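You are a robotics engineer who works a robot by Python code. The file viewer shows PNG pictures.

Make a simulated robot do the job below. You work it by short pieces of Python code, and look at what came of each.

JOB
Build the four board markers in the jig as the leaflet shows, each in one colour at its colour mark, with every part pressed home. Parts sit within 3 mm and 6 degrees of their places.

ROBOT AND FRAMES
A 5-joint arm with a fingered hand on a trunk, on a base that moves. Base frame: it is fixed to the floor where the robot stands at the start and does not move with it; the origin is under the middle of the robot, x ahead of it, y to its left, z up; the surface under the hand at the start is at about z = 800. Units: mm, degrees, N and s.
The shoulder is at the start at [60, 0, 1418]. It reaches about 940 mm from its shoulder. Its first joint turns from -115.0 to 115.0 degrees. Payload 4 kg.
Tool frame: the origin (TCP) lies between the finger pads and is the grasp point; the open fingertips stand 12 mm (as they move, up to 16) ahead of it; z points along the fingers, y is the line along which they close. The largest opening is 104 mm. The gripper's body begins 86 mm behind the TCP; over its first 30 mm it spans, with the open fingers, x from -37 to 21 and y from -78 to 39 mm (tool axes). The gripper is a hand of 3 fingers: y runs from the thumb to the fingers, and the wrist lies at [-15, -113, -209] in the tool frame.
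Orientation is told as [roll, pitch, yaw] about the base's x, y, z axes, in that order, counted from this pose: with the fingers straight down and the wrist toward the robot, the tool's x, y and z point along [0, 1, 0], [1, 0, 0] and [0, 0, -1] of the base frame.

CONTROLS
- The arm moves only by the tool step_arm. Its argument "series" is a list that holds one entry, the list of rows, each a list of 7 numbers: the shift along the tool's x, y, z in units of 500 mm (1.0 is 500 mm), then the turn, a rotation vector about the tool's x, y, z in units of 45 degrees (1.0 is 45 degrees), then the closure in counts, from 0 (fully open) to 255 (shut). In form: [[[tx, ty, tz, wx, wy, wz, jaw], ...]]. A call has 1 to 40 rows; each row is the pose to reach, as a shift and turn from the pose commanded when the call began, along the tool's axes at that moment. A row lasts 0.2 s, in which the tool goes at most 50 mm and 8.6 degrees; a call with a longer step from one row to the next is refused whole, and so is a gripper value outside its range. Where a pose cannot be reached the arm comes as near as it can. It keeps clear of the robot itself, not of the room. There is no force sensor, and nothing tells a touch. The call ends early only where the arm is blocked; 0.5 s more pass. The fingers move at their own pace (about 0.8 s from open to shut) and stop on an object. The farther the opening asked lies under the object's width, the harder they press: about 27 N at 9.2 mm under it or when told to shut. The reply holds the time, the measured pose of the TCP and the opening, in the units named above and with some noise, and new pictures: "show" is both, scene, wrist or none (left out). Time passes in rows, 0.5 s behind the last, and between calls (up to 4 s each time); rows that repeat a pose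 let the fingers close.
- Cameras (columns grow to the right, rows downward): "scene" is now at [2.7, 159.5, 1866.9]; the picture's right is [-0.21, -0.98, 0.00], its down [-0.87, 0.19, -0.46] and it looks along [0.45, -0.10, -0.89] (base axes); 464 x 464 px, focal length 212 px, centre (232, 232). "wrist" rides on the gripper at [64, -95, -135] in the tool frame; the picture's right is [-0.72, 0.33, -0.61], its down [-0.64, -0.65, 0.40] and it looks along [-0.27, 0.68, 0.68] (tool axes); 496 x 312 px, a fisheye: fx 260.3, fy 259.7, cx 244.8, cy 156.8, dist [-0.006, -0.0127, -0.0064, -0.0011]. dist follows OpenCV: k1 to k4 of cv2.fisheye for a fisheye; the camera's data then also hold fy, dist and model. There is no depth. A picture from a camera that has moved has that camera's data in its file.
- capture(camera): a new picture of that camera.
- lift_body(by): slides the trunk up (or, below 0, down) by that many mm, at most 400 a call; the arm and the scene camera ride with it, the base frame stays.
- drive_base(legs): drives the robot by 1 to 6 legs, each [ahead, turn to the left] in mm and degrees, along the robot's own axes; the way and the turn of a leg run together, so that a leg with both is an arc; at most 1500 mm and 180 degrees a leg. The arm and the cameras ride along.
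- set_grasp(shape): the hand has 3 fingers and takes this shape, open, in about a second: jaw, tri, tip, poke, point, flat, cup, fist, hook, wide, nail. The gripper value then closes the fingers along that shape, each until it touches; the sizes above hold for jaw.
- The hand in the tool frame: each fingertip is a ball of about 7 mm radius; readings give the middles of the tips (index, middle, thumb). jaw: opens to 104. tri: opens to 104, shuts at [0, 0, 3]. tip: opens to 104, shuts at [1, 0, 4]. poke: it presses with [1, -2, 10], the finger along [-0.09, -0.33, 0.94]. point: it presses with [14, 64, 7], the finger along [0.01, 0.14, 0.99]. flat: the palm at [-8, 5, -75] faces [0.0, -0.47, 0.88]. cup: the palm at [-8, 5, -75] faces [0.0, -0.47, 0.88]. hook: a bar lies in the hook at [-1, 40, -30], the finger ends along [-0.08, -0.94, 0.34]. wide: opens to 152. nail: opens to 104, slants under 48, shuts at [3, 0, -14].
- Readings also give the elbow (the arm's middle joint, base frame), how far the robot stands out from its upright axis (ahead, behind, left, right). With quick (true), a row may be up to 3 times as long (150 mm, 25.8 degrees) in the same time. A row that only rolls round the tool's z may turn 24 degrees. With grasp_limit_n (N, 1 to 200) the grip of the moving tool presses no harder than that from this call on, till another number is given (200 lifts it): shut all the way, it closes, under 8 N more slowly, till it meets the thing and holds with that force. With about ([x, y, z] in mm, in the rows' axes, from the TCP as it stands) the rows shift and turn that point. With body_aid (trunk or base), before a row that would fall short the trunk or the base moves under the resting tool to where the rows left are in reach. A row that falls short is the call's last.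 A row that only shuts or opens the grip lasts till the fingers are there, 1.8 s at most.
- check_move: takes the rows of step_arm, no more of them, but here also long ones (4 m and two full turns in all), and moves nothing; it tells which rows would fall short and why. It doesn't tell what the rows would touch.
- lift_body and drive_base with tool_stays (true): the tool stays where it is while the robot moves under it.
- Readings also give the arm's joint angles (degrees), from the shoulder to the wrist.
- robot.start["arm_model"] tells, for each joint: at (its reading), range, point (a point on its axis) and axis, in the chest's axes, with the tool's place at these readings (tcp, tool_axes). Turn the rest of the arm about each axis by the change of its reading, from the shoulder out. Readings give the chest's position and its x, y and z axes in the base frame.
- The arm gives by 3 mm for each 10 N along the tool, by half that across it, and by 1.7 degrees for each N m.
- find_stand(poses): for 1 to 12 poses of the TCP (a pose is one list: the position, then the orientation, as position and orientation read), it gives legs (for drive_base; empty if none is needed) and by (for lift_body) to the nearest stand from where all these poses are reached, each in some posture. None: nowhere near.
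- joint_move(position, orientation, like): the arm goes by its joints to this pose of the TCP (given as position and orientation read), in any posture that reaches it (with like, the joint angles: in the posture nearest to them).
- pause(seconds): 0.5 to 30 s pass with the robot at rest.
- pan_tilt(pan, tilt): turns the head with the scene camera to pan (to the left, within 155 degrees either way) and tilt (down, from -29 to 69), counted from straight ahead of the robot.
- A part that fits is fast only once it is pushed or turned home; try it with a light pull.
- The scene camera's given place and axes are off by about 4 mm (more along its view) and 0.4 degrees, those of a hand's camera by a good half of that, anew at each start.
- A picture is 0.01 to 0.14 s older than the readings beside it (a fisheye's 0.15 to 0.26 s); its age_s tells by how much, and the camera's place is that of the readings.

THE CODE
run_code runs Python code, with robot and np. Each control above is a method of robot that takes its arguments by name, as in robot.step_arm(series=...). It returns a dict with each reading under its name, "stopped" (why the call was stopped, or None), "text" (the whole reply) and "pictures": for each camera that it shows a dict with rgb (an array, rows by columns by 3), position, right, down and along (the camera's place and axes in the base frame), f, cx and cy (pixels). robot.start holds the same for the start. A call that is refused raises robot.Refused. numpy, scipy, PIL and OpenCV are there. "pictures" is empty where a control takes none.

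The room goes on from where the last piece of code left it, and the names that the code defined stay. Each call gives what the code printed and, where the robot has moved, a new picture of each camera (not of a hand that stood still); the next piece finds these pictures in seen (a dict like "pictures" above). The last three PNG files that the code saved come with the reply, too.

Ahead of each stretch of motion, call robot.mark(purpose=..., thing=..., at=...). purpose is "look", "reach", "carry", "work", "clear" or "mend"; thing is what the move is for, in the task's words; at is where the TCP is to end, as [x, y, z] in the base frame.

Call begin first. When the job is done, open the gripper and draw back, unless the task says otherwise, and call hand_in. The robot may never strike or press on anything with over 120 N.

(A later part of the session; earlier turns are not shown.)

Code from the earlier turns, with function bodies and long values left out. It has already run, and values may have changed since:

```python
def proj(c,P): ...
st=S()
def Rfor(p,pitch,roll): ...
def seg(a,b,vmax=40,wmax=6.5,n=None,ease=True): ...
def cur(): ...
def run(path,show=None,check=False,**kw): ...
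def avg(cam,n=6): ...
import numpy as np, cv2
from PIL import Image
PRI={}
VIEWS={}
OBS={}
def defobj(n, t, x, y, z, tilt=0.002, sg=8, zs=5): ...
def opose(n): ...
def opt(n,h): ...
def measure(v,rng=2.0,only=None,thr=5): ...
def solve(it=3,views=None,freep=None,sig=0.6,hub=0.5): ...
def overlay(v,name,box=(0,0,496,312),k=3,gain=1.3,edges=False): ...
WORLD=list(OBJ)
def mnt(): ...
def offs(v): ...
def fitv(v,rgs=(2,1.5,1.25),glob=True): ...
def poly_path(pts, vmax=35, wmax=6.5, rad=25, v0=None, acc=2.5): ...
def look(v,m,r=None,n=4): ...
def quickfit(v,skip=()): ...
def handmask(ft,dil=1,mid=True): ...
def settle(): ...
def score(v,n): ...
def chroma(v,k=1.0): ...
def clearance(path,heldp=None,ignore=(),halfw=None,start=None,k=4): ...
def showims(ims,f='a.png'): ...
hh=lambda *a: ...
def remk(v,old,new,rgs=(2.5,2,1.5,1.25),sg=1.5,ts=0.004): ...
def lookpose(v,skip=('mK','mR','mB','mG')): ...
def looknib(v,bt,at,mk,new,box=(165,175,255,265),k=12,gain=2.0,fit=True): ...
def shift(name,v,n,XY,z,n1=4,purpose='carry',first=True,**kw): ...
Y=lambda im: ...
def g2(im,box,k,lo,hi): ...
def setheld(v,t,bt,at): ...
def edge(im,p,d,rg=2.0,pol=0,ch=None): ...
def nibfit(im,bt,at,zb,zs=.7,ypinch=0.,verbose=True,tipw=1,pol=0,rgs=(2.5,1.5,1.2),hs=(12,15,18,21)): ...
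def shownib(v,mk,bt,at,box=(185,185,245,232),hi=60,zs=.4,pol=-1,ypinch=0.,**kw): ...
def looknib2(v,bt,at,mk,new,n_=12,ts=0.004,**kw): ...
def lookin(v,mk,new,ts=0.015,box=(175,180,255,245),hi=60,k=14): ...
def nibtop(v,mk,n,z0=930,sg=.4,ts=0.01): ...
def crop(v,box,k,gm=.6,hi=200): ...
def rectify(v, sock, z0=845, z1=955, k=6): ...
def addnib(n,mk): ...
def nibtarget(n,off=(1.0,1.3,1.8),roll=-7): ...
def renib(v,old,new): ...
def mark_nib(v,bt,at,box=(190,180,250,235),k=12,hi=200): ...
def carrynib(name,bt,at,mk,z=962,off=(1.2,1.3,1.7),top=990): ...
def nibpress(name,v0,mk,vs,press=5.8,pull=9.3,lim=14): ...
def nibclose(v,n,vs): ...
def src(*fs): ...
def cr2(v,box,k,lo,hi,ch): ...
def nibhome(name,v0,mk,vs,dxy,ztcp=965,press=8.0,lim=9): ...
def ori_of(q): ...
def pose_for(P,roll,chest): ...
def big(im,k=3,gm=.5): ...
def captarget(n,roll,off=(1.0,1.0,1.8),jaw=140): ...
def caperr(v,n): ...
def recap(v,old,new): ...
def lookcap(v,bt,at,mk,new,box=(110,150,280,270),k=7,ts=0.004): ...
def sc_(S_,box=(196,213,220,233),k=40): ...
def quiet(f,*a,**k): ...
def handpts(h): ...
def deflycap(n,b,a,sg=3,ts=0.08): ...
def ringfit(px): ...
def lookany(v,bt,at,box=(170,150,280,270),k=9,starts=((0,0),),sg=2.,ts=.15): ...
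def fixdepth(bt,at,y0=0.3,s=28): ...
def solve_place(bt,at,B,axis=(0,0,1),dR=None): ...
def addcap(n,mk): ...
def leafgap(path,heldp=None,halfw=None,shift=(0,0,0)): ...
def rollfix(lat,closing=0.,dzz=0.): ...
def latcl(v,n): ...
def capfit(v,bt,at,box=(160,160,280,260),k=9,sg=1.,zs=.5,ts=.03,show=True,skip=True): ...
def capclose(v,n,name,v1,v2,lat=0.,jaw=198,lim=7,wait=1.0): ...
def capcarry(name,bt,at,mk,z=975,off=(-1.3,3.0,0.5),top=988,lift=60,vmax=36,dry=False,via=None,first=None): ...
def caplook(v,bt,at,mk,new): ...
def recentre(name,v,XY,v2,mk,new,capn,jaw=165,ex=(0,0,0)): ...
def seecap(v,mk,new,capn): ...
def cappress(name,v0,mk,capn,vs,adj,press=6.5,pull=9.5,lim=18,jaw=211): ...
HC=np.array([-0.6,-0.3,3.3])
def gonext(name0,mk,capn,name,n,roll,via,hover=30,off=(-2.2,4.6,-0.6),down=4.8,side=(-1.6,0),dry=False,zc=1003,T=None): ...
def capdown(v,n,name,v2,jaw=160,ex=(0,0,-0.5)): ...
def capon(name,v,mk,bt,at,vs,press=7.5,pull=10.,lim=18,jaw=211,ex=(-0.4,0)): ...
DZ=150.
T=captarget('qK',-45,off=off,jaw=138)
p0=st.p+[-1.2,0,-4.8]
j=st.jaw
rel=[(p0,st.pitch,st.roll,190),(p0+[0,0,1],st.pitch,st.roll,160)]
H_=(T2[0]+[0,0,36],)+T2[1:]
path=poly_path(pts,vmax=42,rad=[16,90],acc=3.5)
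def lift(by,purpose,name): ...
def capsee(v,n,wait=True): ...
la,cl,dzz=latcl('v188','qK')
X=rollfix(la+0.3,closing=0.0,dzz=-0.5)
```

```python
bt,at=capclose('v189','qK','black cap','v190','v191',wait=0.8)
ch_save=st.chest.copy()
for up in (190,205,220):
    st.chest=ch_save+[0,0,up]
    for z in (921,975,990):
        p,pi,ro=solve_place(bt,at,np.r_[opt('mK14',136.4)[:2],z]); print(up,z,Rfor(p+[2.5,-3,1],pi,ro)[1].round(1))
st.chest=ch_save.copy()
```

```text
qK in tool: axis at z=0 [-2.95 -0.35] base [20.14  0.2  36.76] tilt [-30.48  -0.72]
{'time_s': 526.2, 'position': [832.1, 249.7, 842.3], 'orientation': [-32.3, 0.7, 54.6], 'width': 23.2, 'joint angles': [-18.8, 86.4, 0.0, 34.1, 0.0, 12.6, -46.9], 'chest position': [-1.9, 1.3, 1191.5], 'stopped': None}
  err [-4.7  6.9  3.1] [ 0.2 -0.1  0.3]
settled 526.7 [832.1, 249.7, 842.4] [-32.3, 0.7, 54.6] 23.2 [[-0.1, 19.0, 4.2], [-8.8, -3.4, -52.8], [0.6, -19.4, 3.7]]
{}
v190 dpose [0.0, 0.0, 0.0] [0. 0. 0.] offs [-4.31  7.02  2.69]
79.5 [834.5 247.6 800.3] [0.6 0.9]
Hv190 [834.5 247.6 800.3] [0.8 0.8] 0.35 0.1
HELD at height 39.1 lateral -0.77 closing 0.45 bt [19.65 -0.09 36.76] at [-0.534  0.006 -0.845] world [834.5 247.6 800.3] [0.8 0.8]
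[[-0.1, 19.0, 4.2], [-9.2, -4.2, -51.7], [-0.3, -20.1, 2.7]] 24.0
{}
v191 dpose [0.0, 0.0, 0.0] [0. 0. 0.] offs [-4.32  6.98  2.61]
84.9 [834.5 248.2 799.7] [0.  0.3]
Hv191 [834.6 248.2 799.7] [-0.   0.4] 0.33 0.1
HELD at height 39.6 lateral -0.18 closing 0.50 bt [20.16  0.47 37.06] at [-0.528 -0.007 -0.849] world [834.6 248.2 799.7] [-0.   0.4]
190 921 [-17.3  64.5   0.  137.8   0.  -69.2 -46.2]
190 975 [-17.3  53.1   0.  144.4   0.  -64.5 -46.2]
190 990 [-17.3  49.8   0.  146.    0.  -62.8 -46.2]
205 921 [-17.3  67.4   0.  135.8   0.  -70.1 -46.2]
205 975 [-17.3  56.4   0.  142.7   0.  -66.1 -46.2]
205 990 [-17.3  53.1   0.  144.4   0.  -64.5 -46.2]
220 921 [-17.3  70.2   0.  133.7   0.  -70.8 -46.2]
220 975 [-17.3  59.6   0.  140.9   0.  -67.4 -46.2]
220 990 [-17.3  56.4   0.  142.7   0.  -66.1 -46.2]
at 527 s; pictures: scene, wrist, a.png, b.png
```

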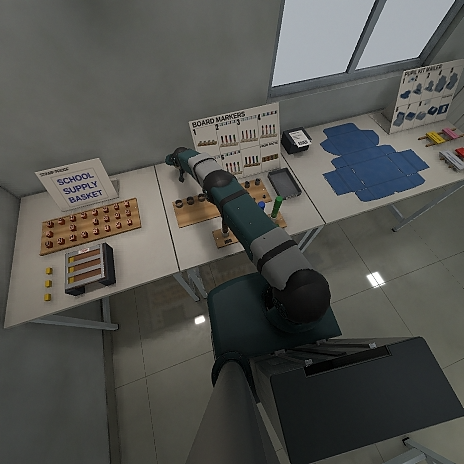

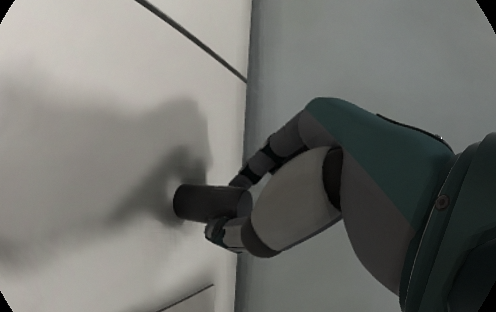

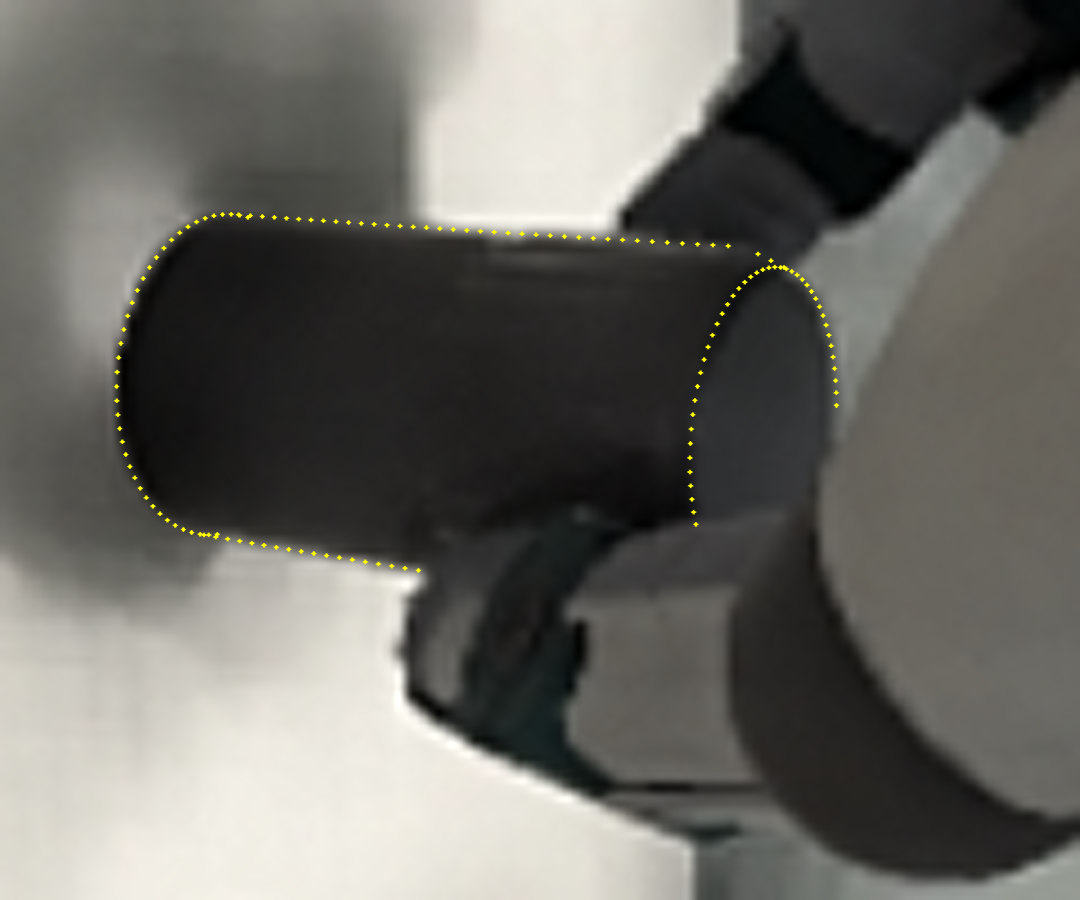

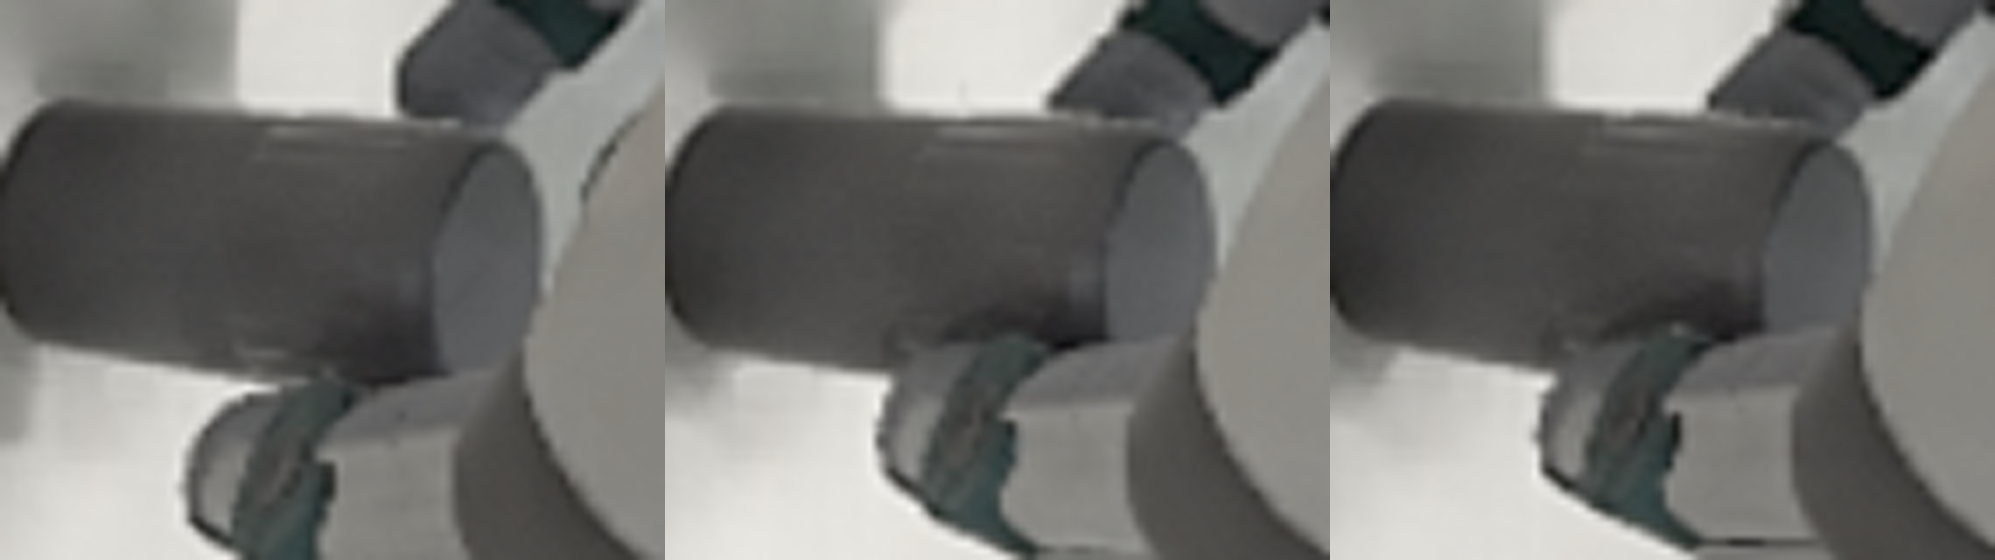

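```python
def lift2(by,purpose,name):
    robot.mark(purpose=purpose,thing=name,at=(st.p+[0,0,by]).tolist()); r=robot.lift_body(by=float(by)); st.last=r; print(r['stopped'],r['time_s'],r['chest position'],r['position'],r['width'],r['trunk travel left (down, up)'])
    st.p=st.p+[0,0,by]; st.chest=st.chest+[0,0,by]; return r
r=lift2(198,'carry','black cap')
b3,a3=capfit('v192',bt,at,show=False)
s_=(HC-b3)@a3; l_=np.cross(a3,[0,1,0]); lat=(b3+s_*a3-HC)@l_/np.linalg.norm(l_); sc_=score('v192','Hv192'); print(lat,sc_)
assert abs(lat)<3 and sc_>40
M_=opt('mK14',136.4); p,pi,ro=solve_place(b3,a3,np.r_[M_[:2],976]); tgt=p-np.array([-2.8,3.4,0.5]); j=st.jaw
pts=[cur(),(tgt+[0,0,14],pi,ro,j),(tgt,pi,ro,j)]; path=poly_path(pts,vmax=38,rad=14,acc=4); g=clearance(path,(b3,a3,52,14),halfw=13); gl=leafgap(path,(b3,a3),13); Q=np.array([Rfor(*x[:3])[1] for x in path]); print(len(path),Q[:,3].max())
assert g>5 and gl>15 and Q[:,3].max()<146.5
robot.mark(purpose='carry',thing='black cap',at=tgt.tolist()); run(path); settle()
bt,at=caplook('v193',b3,a3,'mK14','mK15')
```

```text
None 530.5 [-2.7, -0.5, 1386.4] [832.6, 248.4, 1040.1] 21.3 [-902.0, 88.0]
{}
v192 dpose [0.0, 0.0, 0.0] [0. 0. 0.] offs [-4.96  5.63  2.29]
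97.0 [834.  246.2 997.4] [0.6 0.6]
Hv192 [834.  246.2 997.4] [0.7 0.6] 0.32 0.09
HELD at height 39.6 lateral -1.01 closing 0.37 bt [ 1.968e+01 -1.000e-02  3.733e+01] at [-0.534  0.002 -0.846] world [834.  246.2 997.4] [0.7 0.6]
-1.0108068138162116 84.78987567908726
gaps [('jnK3', 9.6, 'part', [418.0, 97.0, 1018.0]), ('mK14', 26.5, 'part', [418.0, 97.0, 1018.0]), ('jpR', 43.7, 'part', [418.0, 97.0, 1018.0]), ('jnR2', 53.4, 'part', [418.0, 97.0, 1018.0])]
leaflet gap (51.0, [17.012398448652988, 0.002447888264028337, 33.10081648798713, 15.0], [797.0, 229.0, 1037.0])
16 144.0533302133268
{'time_s': 534.2, 'position': [413.1, 100.5, 1020.5], 'orientation': [-32.2, -0.2, 53.2], 'width': 21.2, 'joint angles': [-18.0, 54.6, 0.0, 144.2, 0.0, -66.6, -46.1], 'chest position': [-3.1, -0.7, 1386.4], 'stopped': None}
  err [-5.2  3.9  2.9] [ 0.1 -0.   0.5]
settled 534.7 [413.4, 100.5, 1020.3] [-32.2, -0.2, 53.2] 21.2 [[-0.1, 18.7, 3.7], [-8.7, -4.0, -49.4], [-0.3, -20.1, 2.7]]
{'v193': 0.25}
v193 dpose [-0.57, 0.86, -0.67] [-0.01 -0.16 -0.  ] offs [-5.06  4.68  1.64]
92.2 [415.8  99.6 977.1] [-0.2 -0.2]
Hv193 [415.8  99.6 977.1] [-0.2 -0.2] 0.34 0.09
HELD at height 39.6 lateral -0.76 closing 0.24 bt [19.84 -0.05 37.21] at [-0.533 -0.    -0.846] world [415.8  99.6 977.1] [-0.2 -0.2]
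mK15 [417.6  98.  812.6] [-0.1 -0. ] 0.48 0.22
mK15 top [417.32  98.01 948.99]
err [-1.53  1.55 28.16] offs [-5.06  4.68  1.64]
at 535 s; pictures: scene, wrist, a.png
```

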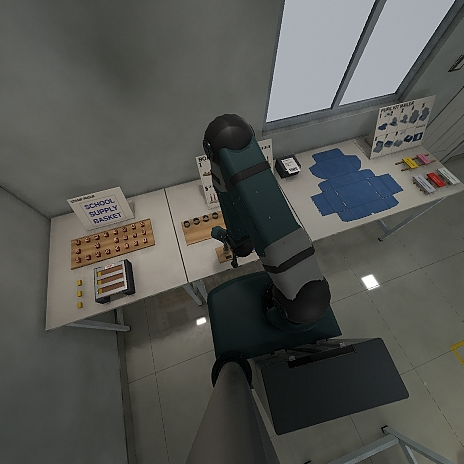

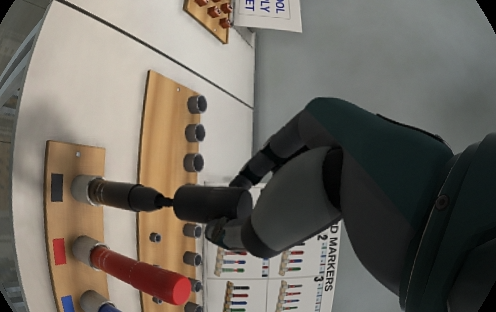

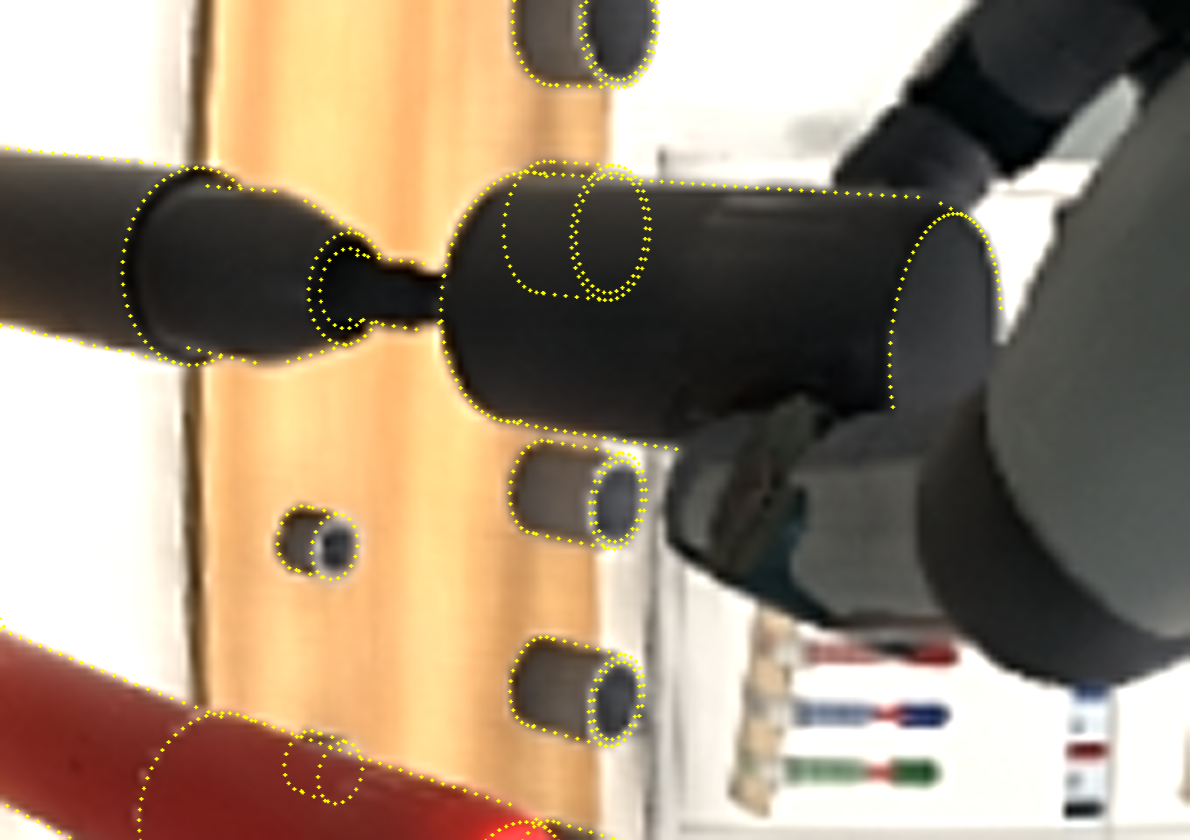

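```python
X=(st.p+offs('v193')+[1.6,-1.5,-62],)+cur()[1:]; g=clearance([X],start=X,halfw=13,ignore=('mK15','jnK3')); assert g>10
bt,at=capon('black cap','v193','mK15',bt,at,('v194','v195'),press=7.0,pull=10.,ex=(0.2,0.1))
```

```text
gaps [('jpR', 42.5, 'hand7', [415.0, 100.0, 957.0]), ('mR11', 45.8, 'hand7', [415.0, 100.0, 957.0]), ('jnR2', 51.2, 'hand7', [415.0, 100.0, 957.0]), ('sK', 94.2, 'hand0', [415.0, 100.0, 957.0])]
corr [  1.73  -1.45 -55.95]
{'time_s': 536.6, 'position': [416.0, 99.9, 965.0], 'orientation': [-32.1, -0.3, 52.9], 'width': 21.2, 'joint angles': [-17.7, 65.9, 0.0, 137.0, 0.0, -70.6, -46.0], 'chest position': [-3.0, -0.7, 1386.4], 'stopped': None}
  err [-4.   4.8  1.9] [0.2 0.  0.5]
{'time_s': 538.1, 'position': [415.3, 100.6, 959.4], 'orientation': [-32.3, -0.5, 52.8], 'width': 21.3, 'joint angles': [-17.7, 67.0, 0.0, 136.3, 0.0, -71.2, -46.0], 'chest position': [-3.6, -0.5, 1387.1], 'stopped': None}
  err [-4.7  5.5  4.8] [ 0.3 -0.3  0.4]
give 2.8999999999999773 [[0.1, 18.1, 3.7], [-9.9, -1.8, -57.9], [-2.4, -17.8, 3.2]]
settled 538.6 [415.3, 100.0, 959.6] [-32.2, -0.5, 52.8] 22.1 [[0.1, 18.1, 3.7], [-9.3, -2.3, -58.0], [-2.4, -17.8, 3.2]]
{'v194': 0.24}
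v194 dpose [-0.1, 0.12, -0.41] [ 0.03 -0.11  0.  ] offs [-4.71  5.46  4.92]
69.3 [417.9  98.8 921.1] [0.2 0.7]
Hv194 [418.1  98.8 921.4] [-0.2  0.5] 0.5 0.09
HELD at height 35.7 lateral -0.78 closing 0.78 bt [17.5  -0.09 34.09] at [-0.525  0.016 -0.851] world [418.1  98.8 921.4] [-0.2  0.5]
tcp [415.3 100.6 959.5] [-4.7  5.5  4.9]
{'time_s': 539.7, 'position': [414.1, 100.0, 966.9], 'orientation': [-32.1, -0.3, 52.8], 'width': 22.1, 'joint angles': [-17.7, 65.6, 0.0, 137.3, 0.0, -70.6, -46.0], 'chest position': [-2.4, -0.2, 1386.2], 'stopped': None}
  err [-5.9  4.9  2.3] [0.2 0.  0.4]
[[0.1, 18.1, 3.7], [-9.3, -2.3, -58.0], [1.1, -17.7, 2.7]]
settled 540.2 [414.2, 100.0, 966.9] [-32.1, -0.3, 52.8] 20.8 [[0.4, 17.9, 5.2], [-9.3, -2.3, -58.0], [1.1, -17.7, 2.7]]
{'v195': 0.23}
v195 dpose [0.27, 0.05, -0.61] [-0.06 -0.1  -0.03] offs [-5.1   4.68  1.17]
58.8 [417.3  99.  925.5] [-0.4 -0.8]
Hv195 [417.8  99.  925. ] [-1.2 -0.8] 0.46 0.09
HELD at height 38.3 lateral -0.18 closing 0.43 bt [19.33  0.87 36.02] at [-0.524 -0.019 -0.851] world [417.8  99.  925. ] [-1.2 -0.8]
tcp [414.9  99.8 965.8]
at 540 s; pictures: scene, wrist, a.png, b.png
```

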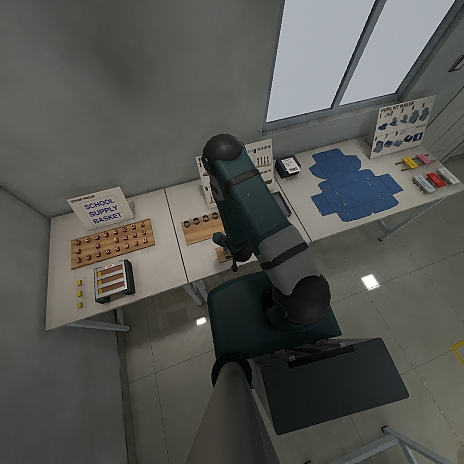

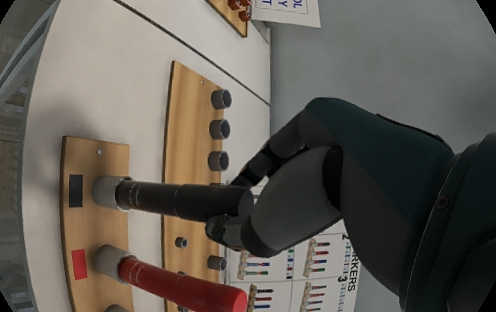

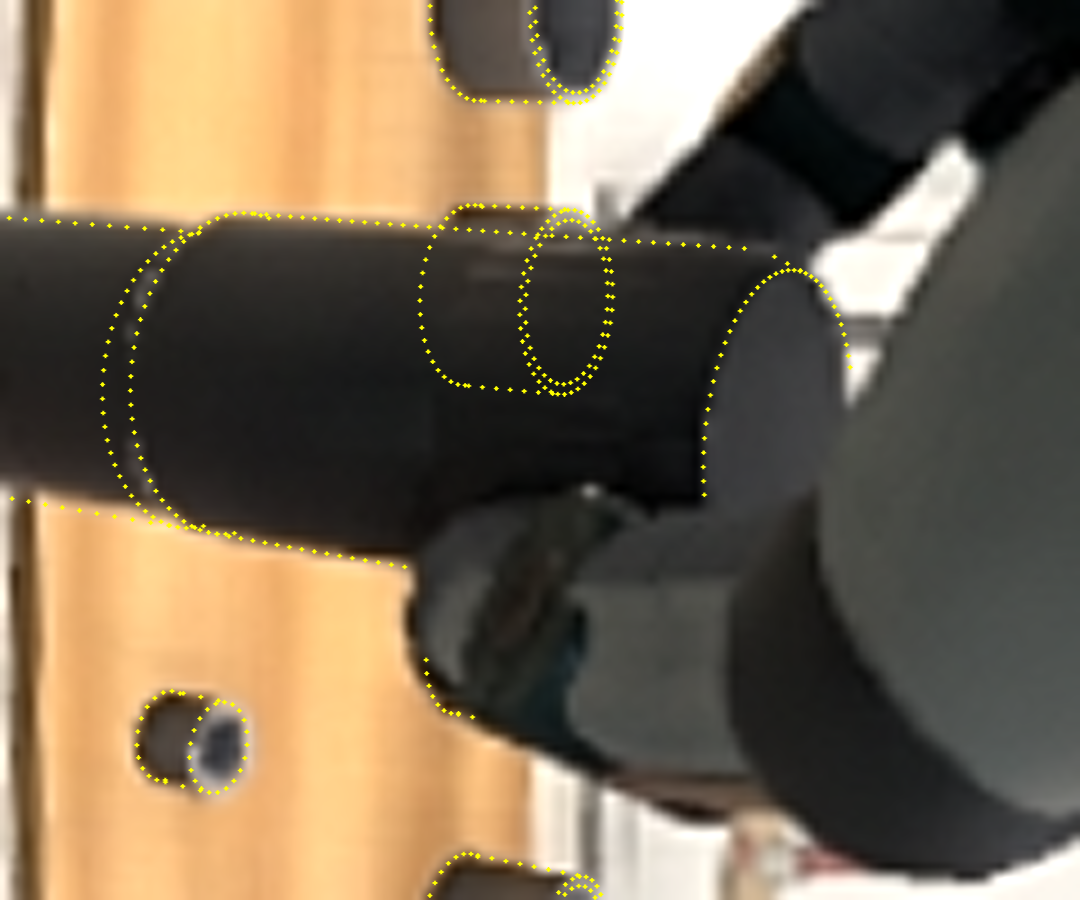

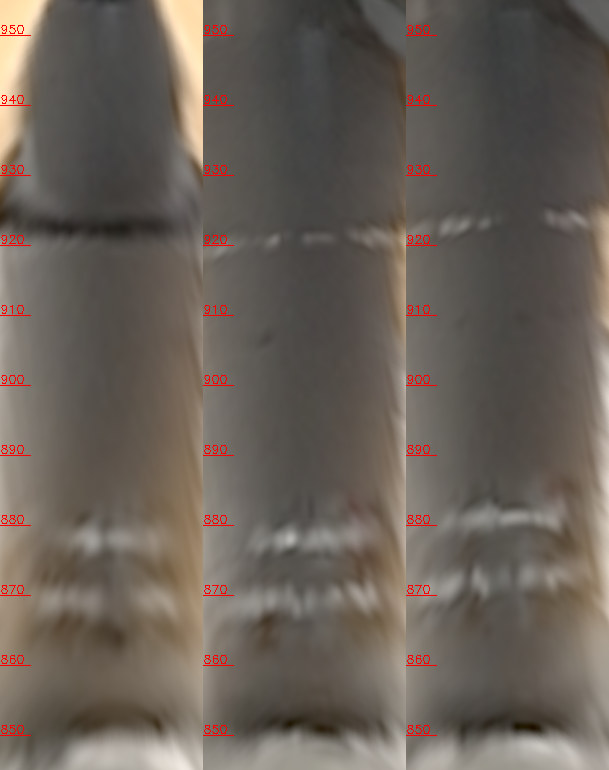

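```python
p0=st.p+[0.6,-0.6,-4.8]; j=st.jaw; rel=[(p0,st.pitch,st.roll,190),(p0+[0,0,1],st.pitch,st.roll,158)]
E_=(np.array([475,45,1100.]),142.6,-10,0); pts=[rel[-1],(np.r_[p0[:2],1015],st.pitch,st.roll,145),E_]
path=poly_path(pts,vmax=35,rad=18,acc=3); addcap('jpK','mK14'); off=offs('v195'); ap=[(x[0]+off,)+x[1:] for x in path]; g=clearance(ap[3:],start=ap[2]); clearance(ap[:3],start=(rel[-1][0]+off,)+rel[-1][1:]); Q=np.array([Rfor(*x[:3])[1] for x in path]); print(len(path),Q[:,3].max())
assert g>6 and Q[:,3].max()<146.5
robot.mark(purpose='work',thing='black cap',at=p0.tolist()); run(seg(cur(),(p0,st.pitch,st.roll,j),n=2))
robot.mark(purpose='clear',thing='black cap',at=E_[0].tolist()); run(rel); run(path); st.last=robot.pause(seconds=1.0)
v='v196'; look(v,handmask(st.last['fingertips']),n=16)
for i in range(3): PRI[f'{v}.t{i}']=(0,1.0)
quickfit(v,[m for m in WORLD if m[0] in 'mj']); overlay(v,'b.png'); showims([crop(v,(20,140,260,312),6,gm=.65,hi=220)])
```

```text
gaps [('jpK', 40.3, 'hand0', [420.0, 95.0, 1020.0]), ('jpR', 51.0, 'hand7', [420.0, 95.0, 1020.0]), ('jnK3', 51.1, 'hand0', [420.0, 95.0, 1020.0]), ('jnR2', 62.2, 'hand7', [420.0, 95.0, 1020.0])]
gaps [('jpK', 4.8, 'hand0', [416.0, 99.0, 965.0]), ('mK15', 12.8, 'hand0', [416.0, 99.0, 965.0]), ('jnK3', 14.8, 'hand0', [416.0, 99.0, 965.0]), ('jpR', 38.0, 'hand7', [416.0, 99.0, 975.0])]
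12 143.28657087558034
{'time_s': 541.2, 'position': [416.0, 99.4, 961.3], 'orientation': [-32.1, -0.4, 52.6], 'width': 21.8, 'joint angles': [-17.5, 66.4, 0.0, 136.6, 0.0, -70.7, -46.1], 'chest position': [-2.6, -0.3, 1386.3], 'stopped': None}
  err [-4.6  4.9  1.5] [ 0.3 -0.1  0.4]
{'time_s': 543.0, 'position': [416.2, 99.5, 961.7], 'orientation': [-32.1, -0.4, 52.7], 'width': 38.8, 'joint angles': [-17.5, 66.3, 0.0, 136.7, 0.0, -70.7, -46.1], 'chest position': [-2.4, -0.3, 1386.3], 'stopped': None}
  err [-4.4  5.   0.9] [ 0.3 -0.1  0.5]
{'time_s': 545.9, 'position': [471.3, 49.1, 1102.4], 'orientation': [-5.8, -0.1, 13.0], 'width': 101.4, 'joint angles': [-5.4, 31.5, 0.0, 139.2, 0.0, -28.1, -9.5], 'chest position': [-2.4, -0.3, 1386.3], 'stopped': None}
  err [-3.7  4.1  2.4] [ 0.3 -0.1  0.1]
{'v196': 0.31}
v196 dpose [-0.52, 0.28, 0.33] [-0.   -0.01 -0.02] offs [-3.82  4.67  2.66]
at 547 s; pictures: scene, wrist, b.png, a.png
```

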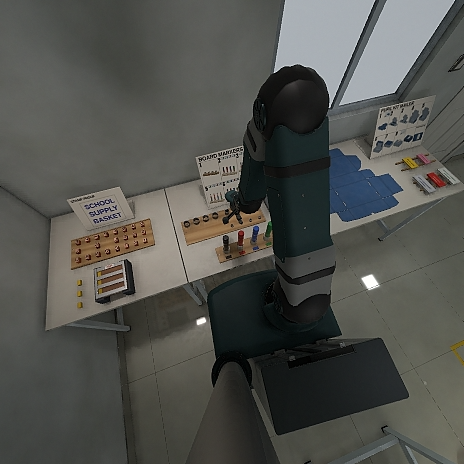

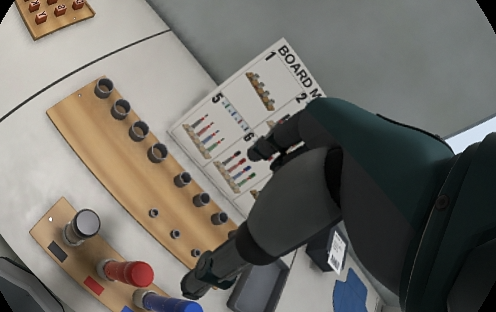

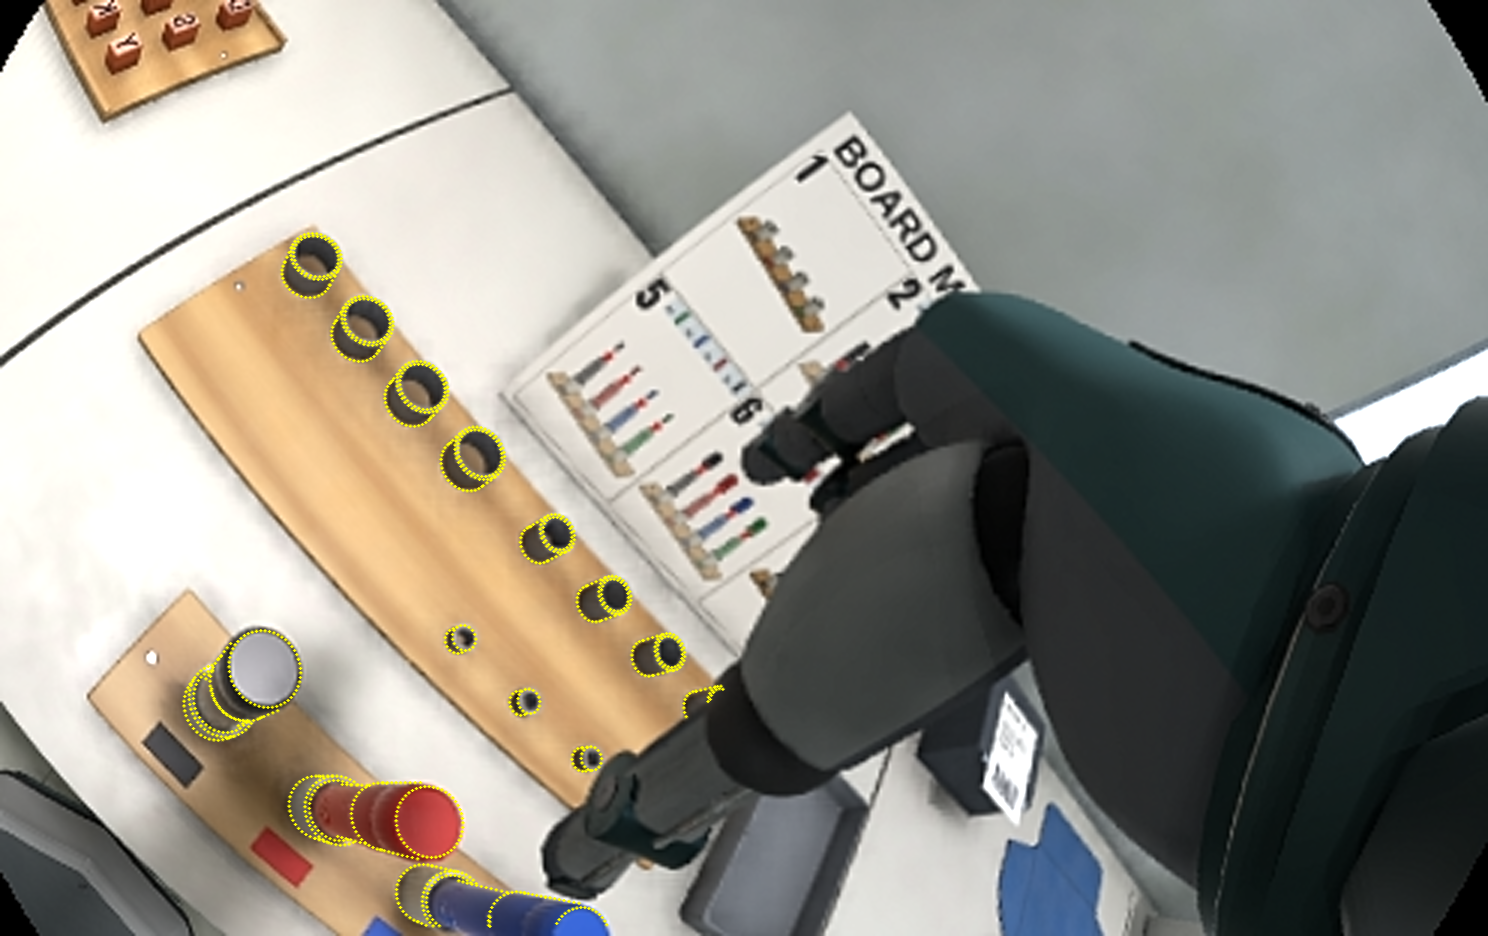

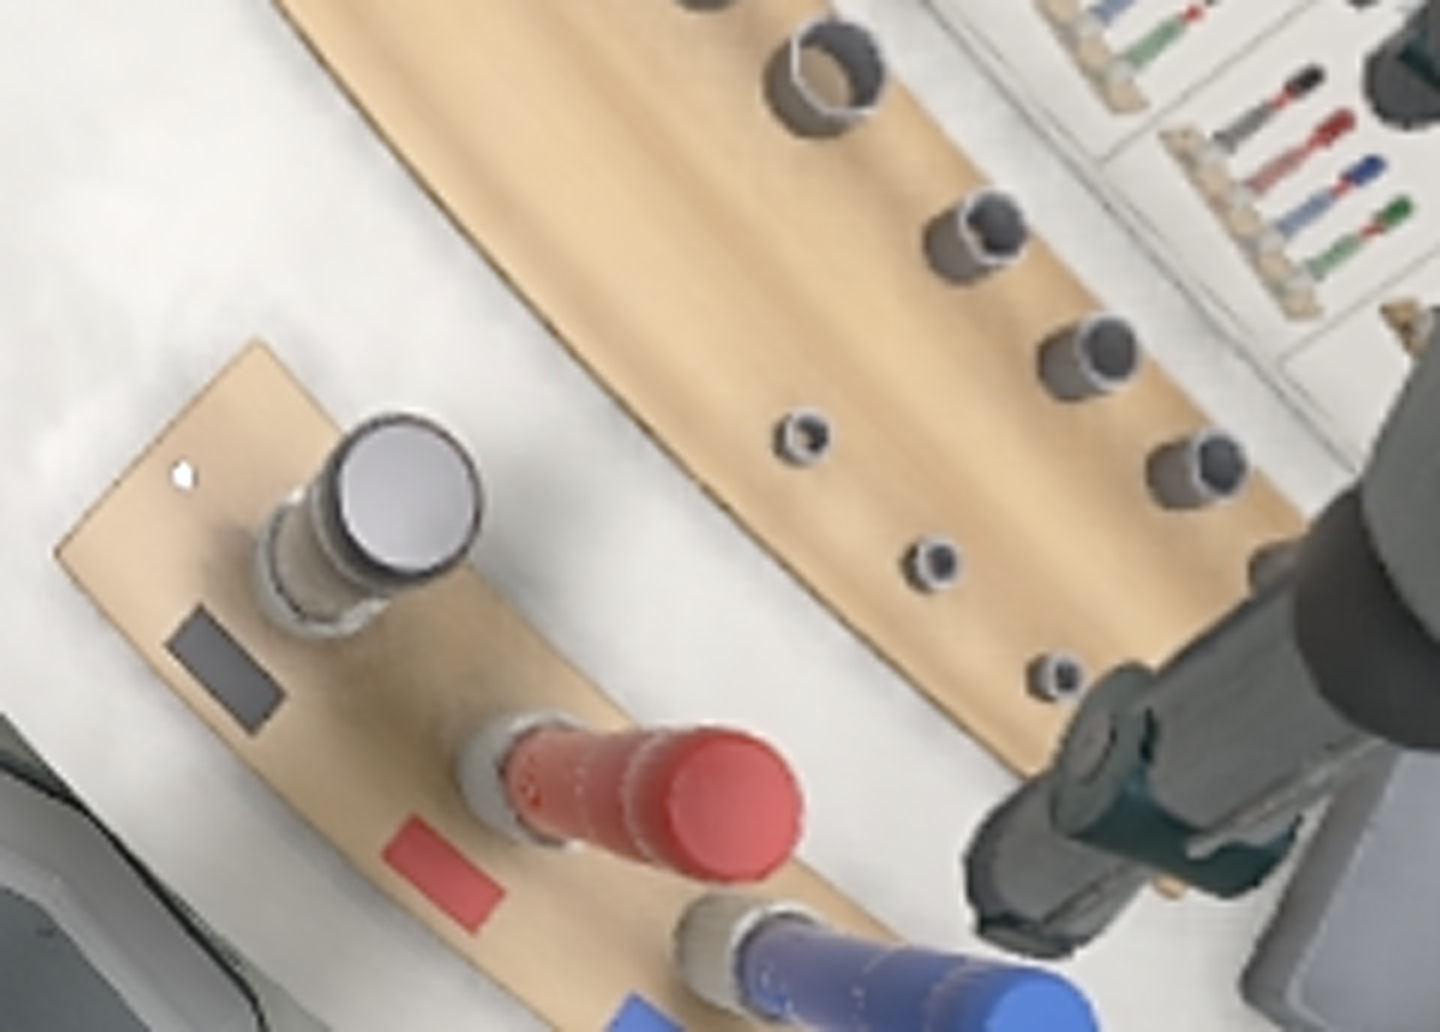

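```python
for c,mk,vs in (('G','sG',['v173','v175','v178','v184','v185','v186']),('R','sR',['v184','v186','v193','v195','v196']),('B','sB',['v193','v196']),('K','sK',['v196'])):
    n='fin'+c; b=opose(mk)[0]; defobj(n,'cap2',b[0],b[1],921.2,tilt=0.02,sg=2.5,zs=2.5 if len(vs)>2 else 1.0)
    for v in vs:
        V=VIEWS[v]; V['objs']=[o for o in V['objs'] if o!='jp'+c]+[n]; OBS[v]=[g for g in OBS[v] if g['o']!='jp'+c]; chroma(v,1.)
    for rg in (3,2,1.5,1.25):
        for v in vs: measure(v,rg,only=[n])
        solve(2,views=vs,freep=lambda k:k.startswith(n+'.'))
    B,a,_,_=opose(n); print(c,'cap base - socket axis',(B-b)[:2].round(1),'z',B[2].round(1),'top off',(opt(n,51.8)-b)[:2].round(1),'tilt',np.degrees(a[:2]).round(1))
Sx=avg('scene',12)
def warp(S_,xs=(250,950),ys=(1000,-1100),k=.85):
    X,Y_=np.meshgrid(np.arange(xs[1],xs[0],-1/k),np.arange(ys[0],ys[1],-1/k),indexing='ij'); uv=proj(S_,np.stack([X.ravel(),Y_.ravel(),np.full(X.size,800.5)],1)).reshape(*X.shape,2)-.5
    return cv2.remap(np.asarray(S_['rgb'],np.float32),uv[...,0].astype(np.float32),uv[...,1].astype(np.float32),cv2.INTER_CUBIC)
Image.fromarray(np.clip(np.vstack([warp(robot.start['pictures']['scene']),warp(Sx)])*1.2,0,255).astype(np.uint8)).save('a.png')
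Image.fromarray(cv2.resize((255*np.clip(Sx['rgb'][195:270,200:295]/220,0,1)**.7).astype(np.uint8),None,fx=12,fy=12,interpolation=cv2.INTER_CUBIC)).save('b.png')
```

```text
G cap base - socket axis [-0. -1.] z 922.1 top off [-0.1 -1. ] tilt [-0.1  0. ]
R cap base - socket axis [-0.6 -0.2] z 921.9 top off [-0.3 -0.4] tilt [ 0.3 -0.2]
B cap base - socket axis [-0.2 -1.6] z 921.2 top off [ 0.1 -1.2] tilt [0.4 0.4]
K cap base - socket axis [1.1 0.3] z 921.4 top off [1.3 0.2] tilt [ 0.3 -0.2]
at 547 s; pictures: a.png, b.png
```

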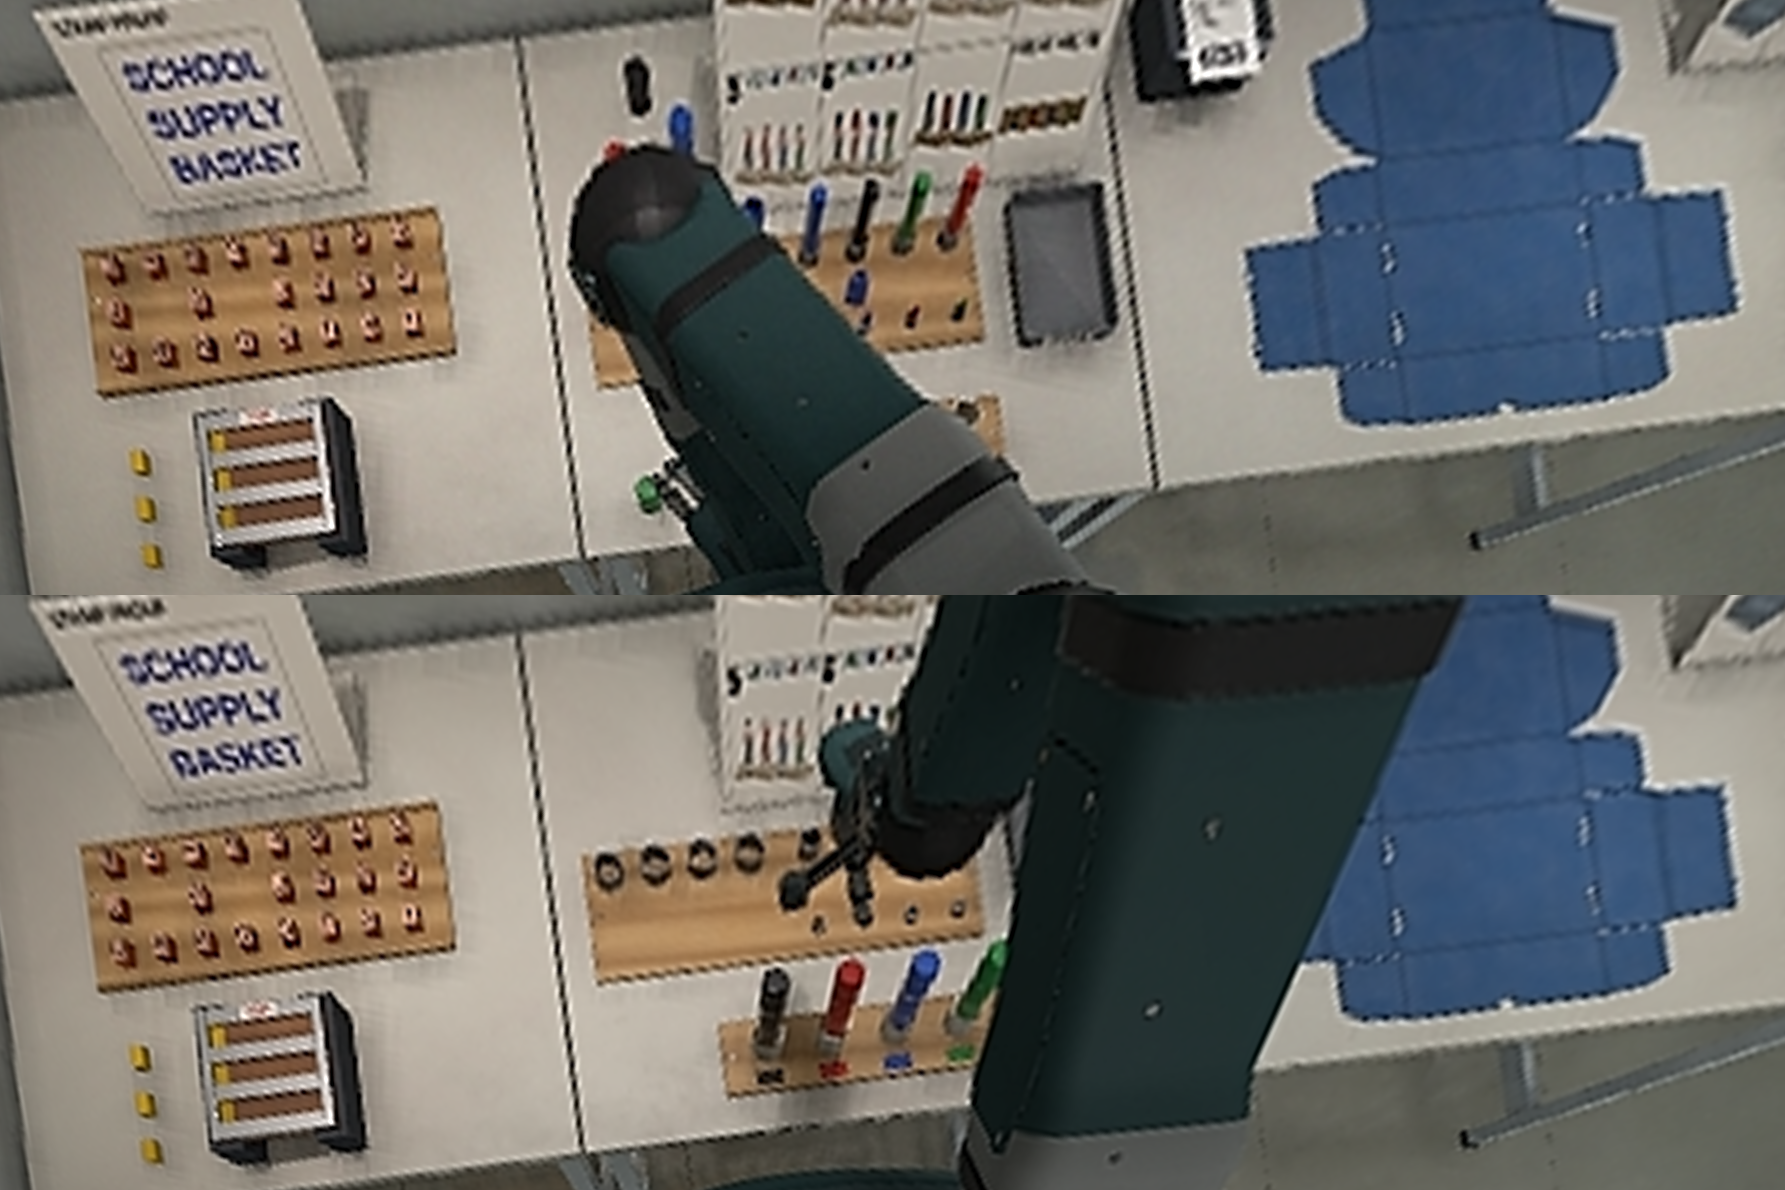

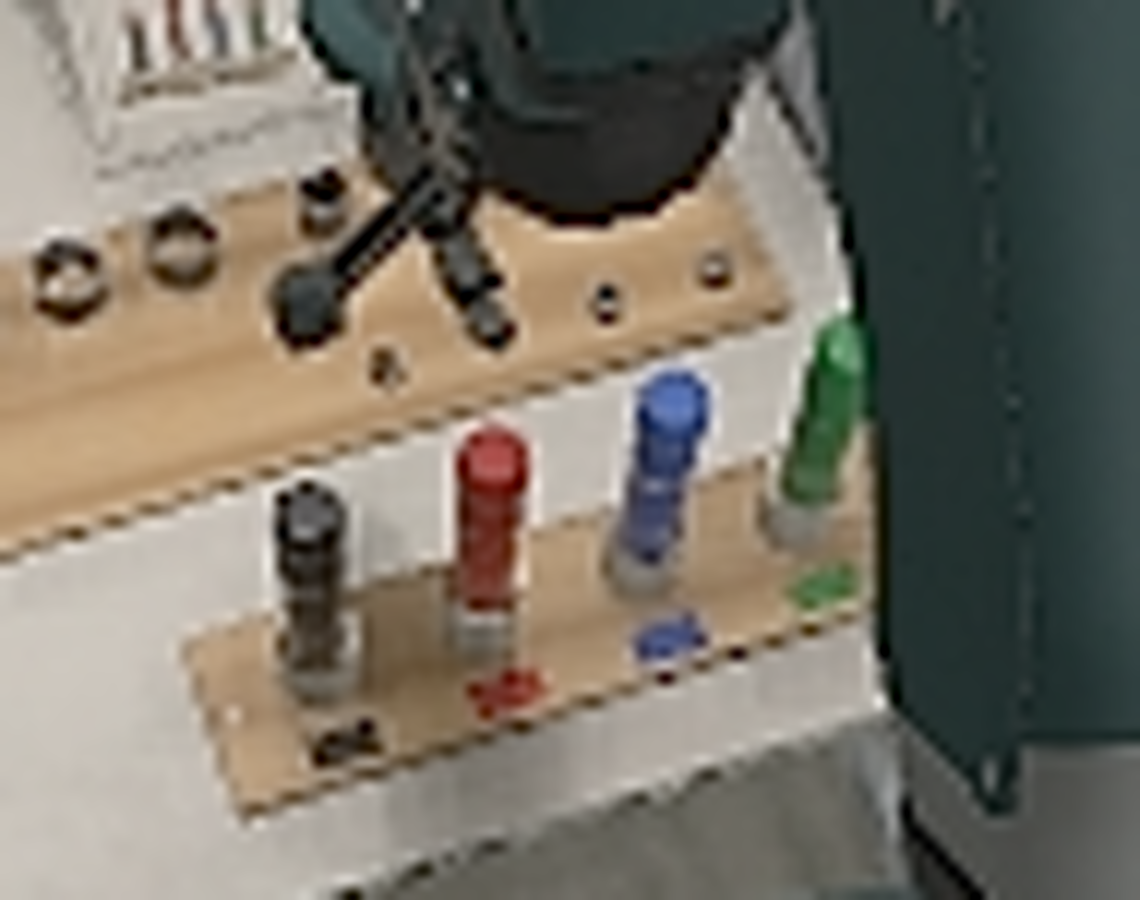

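Request:
hand_in()

```text
Handed in.
```

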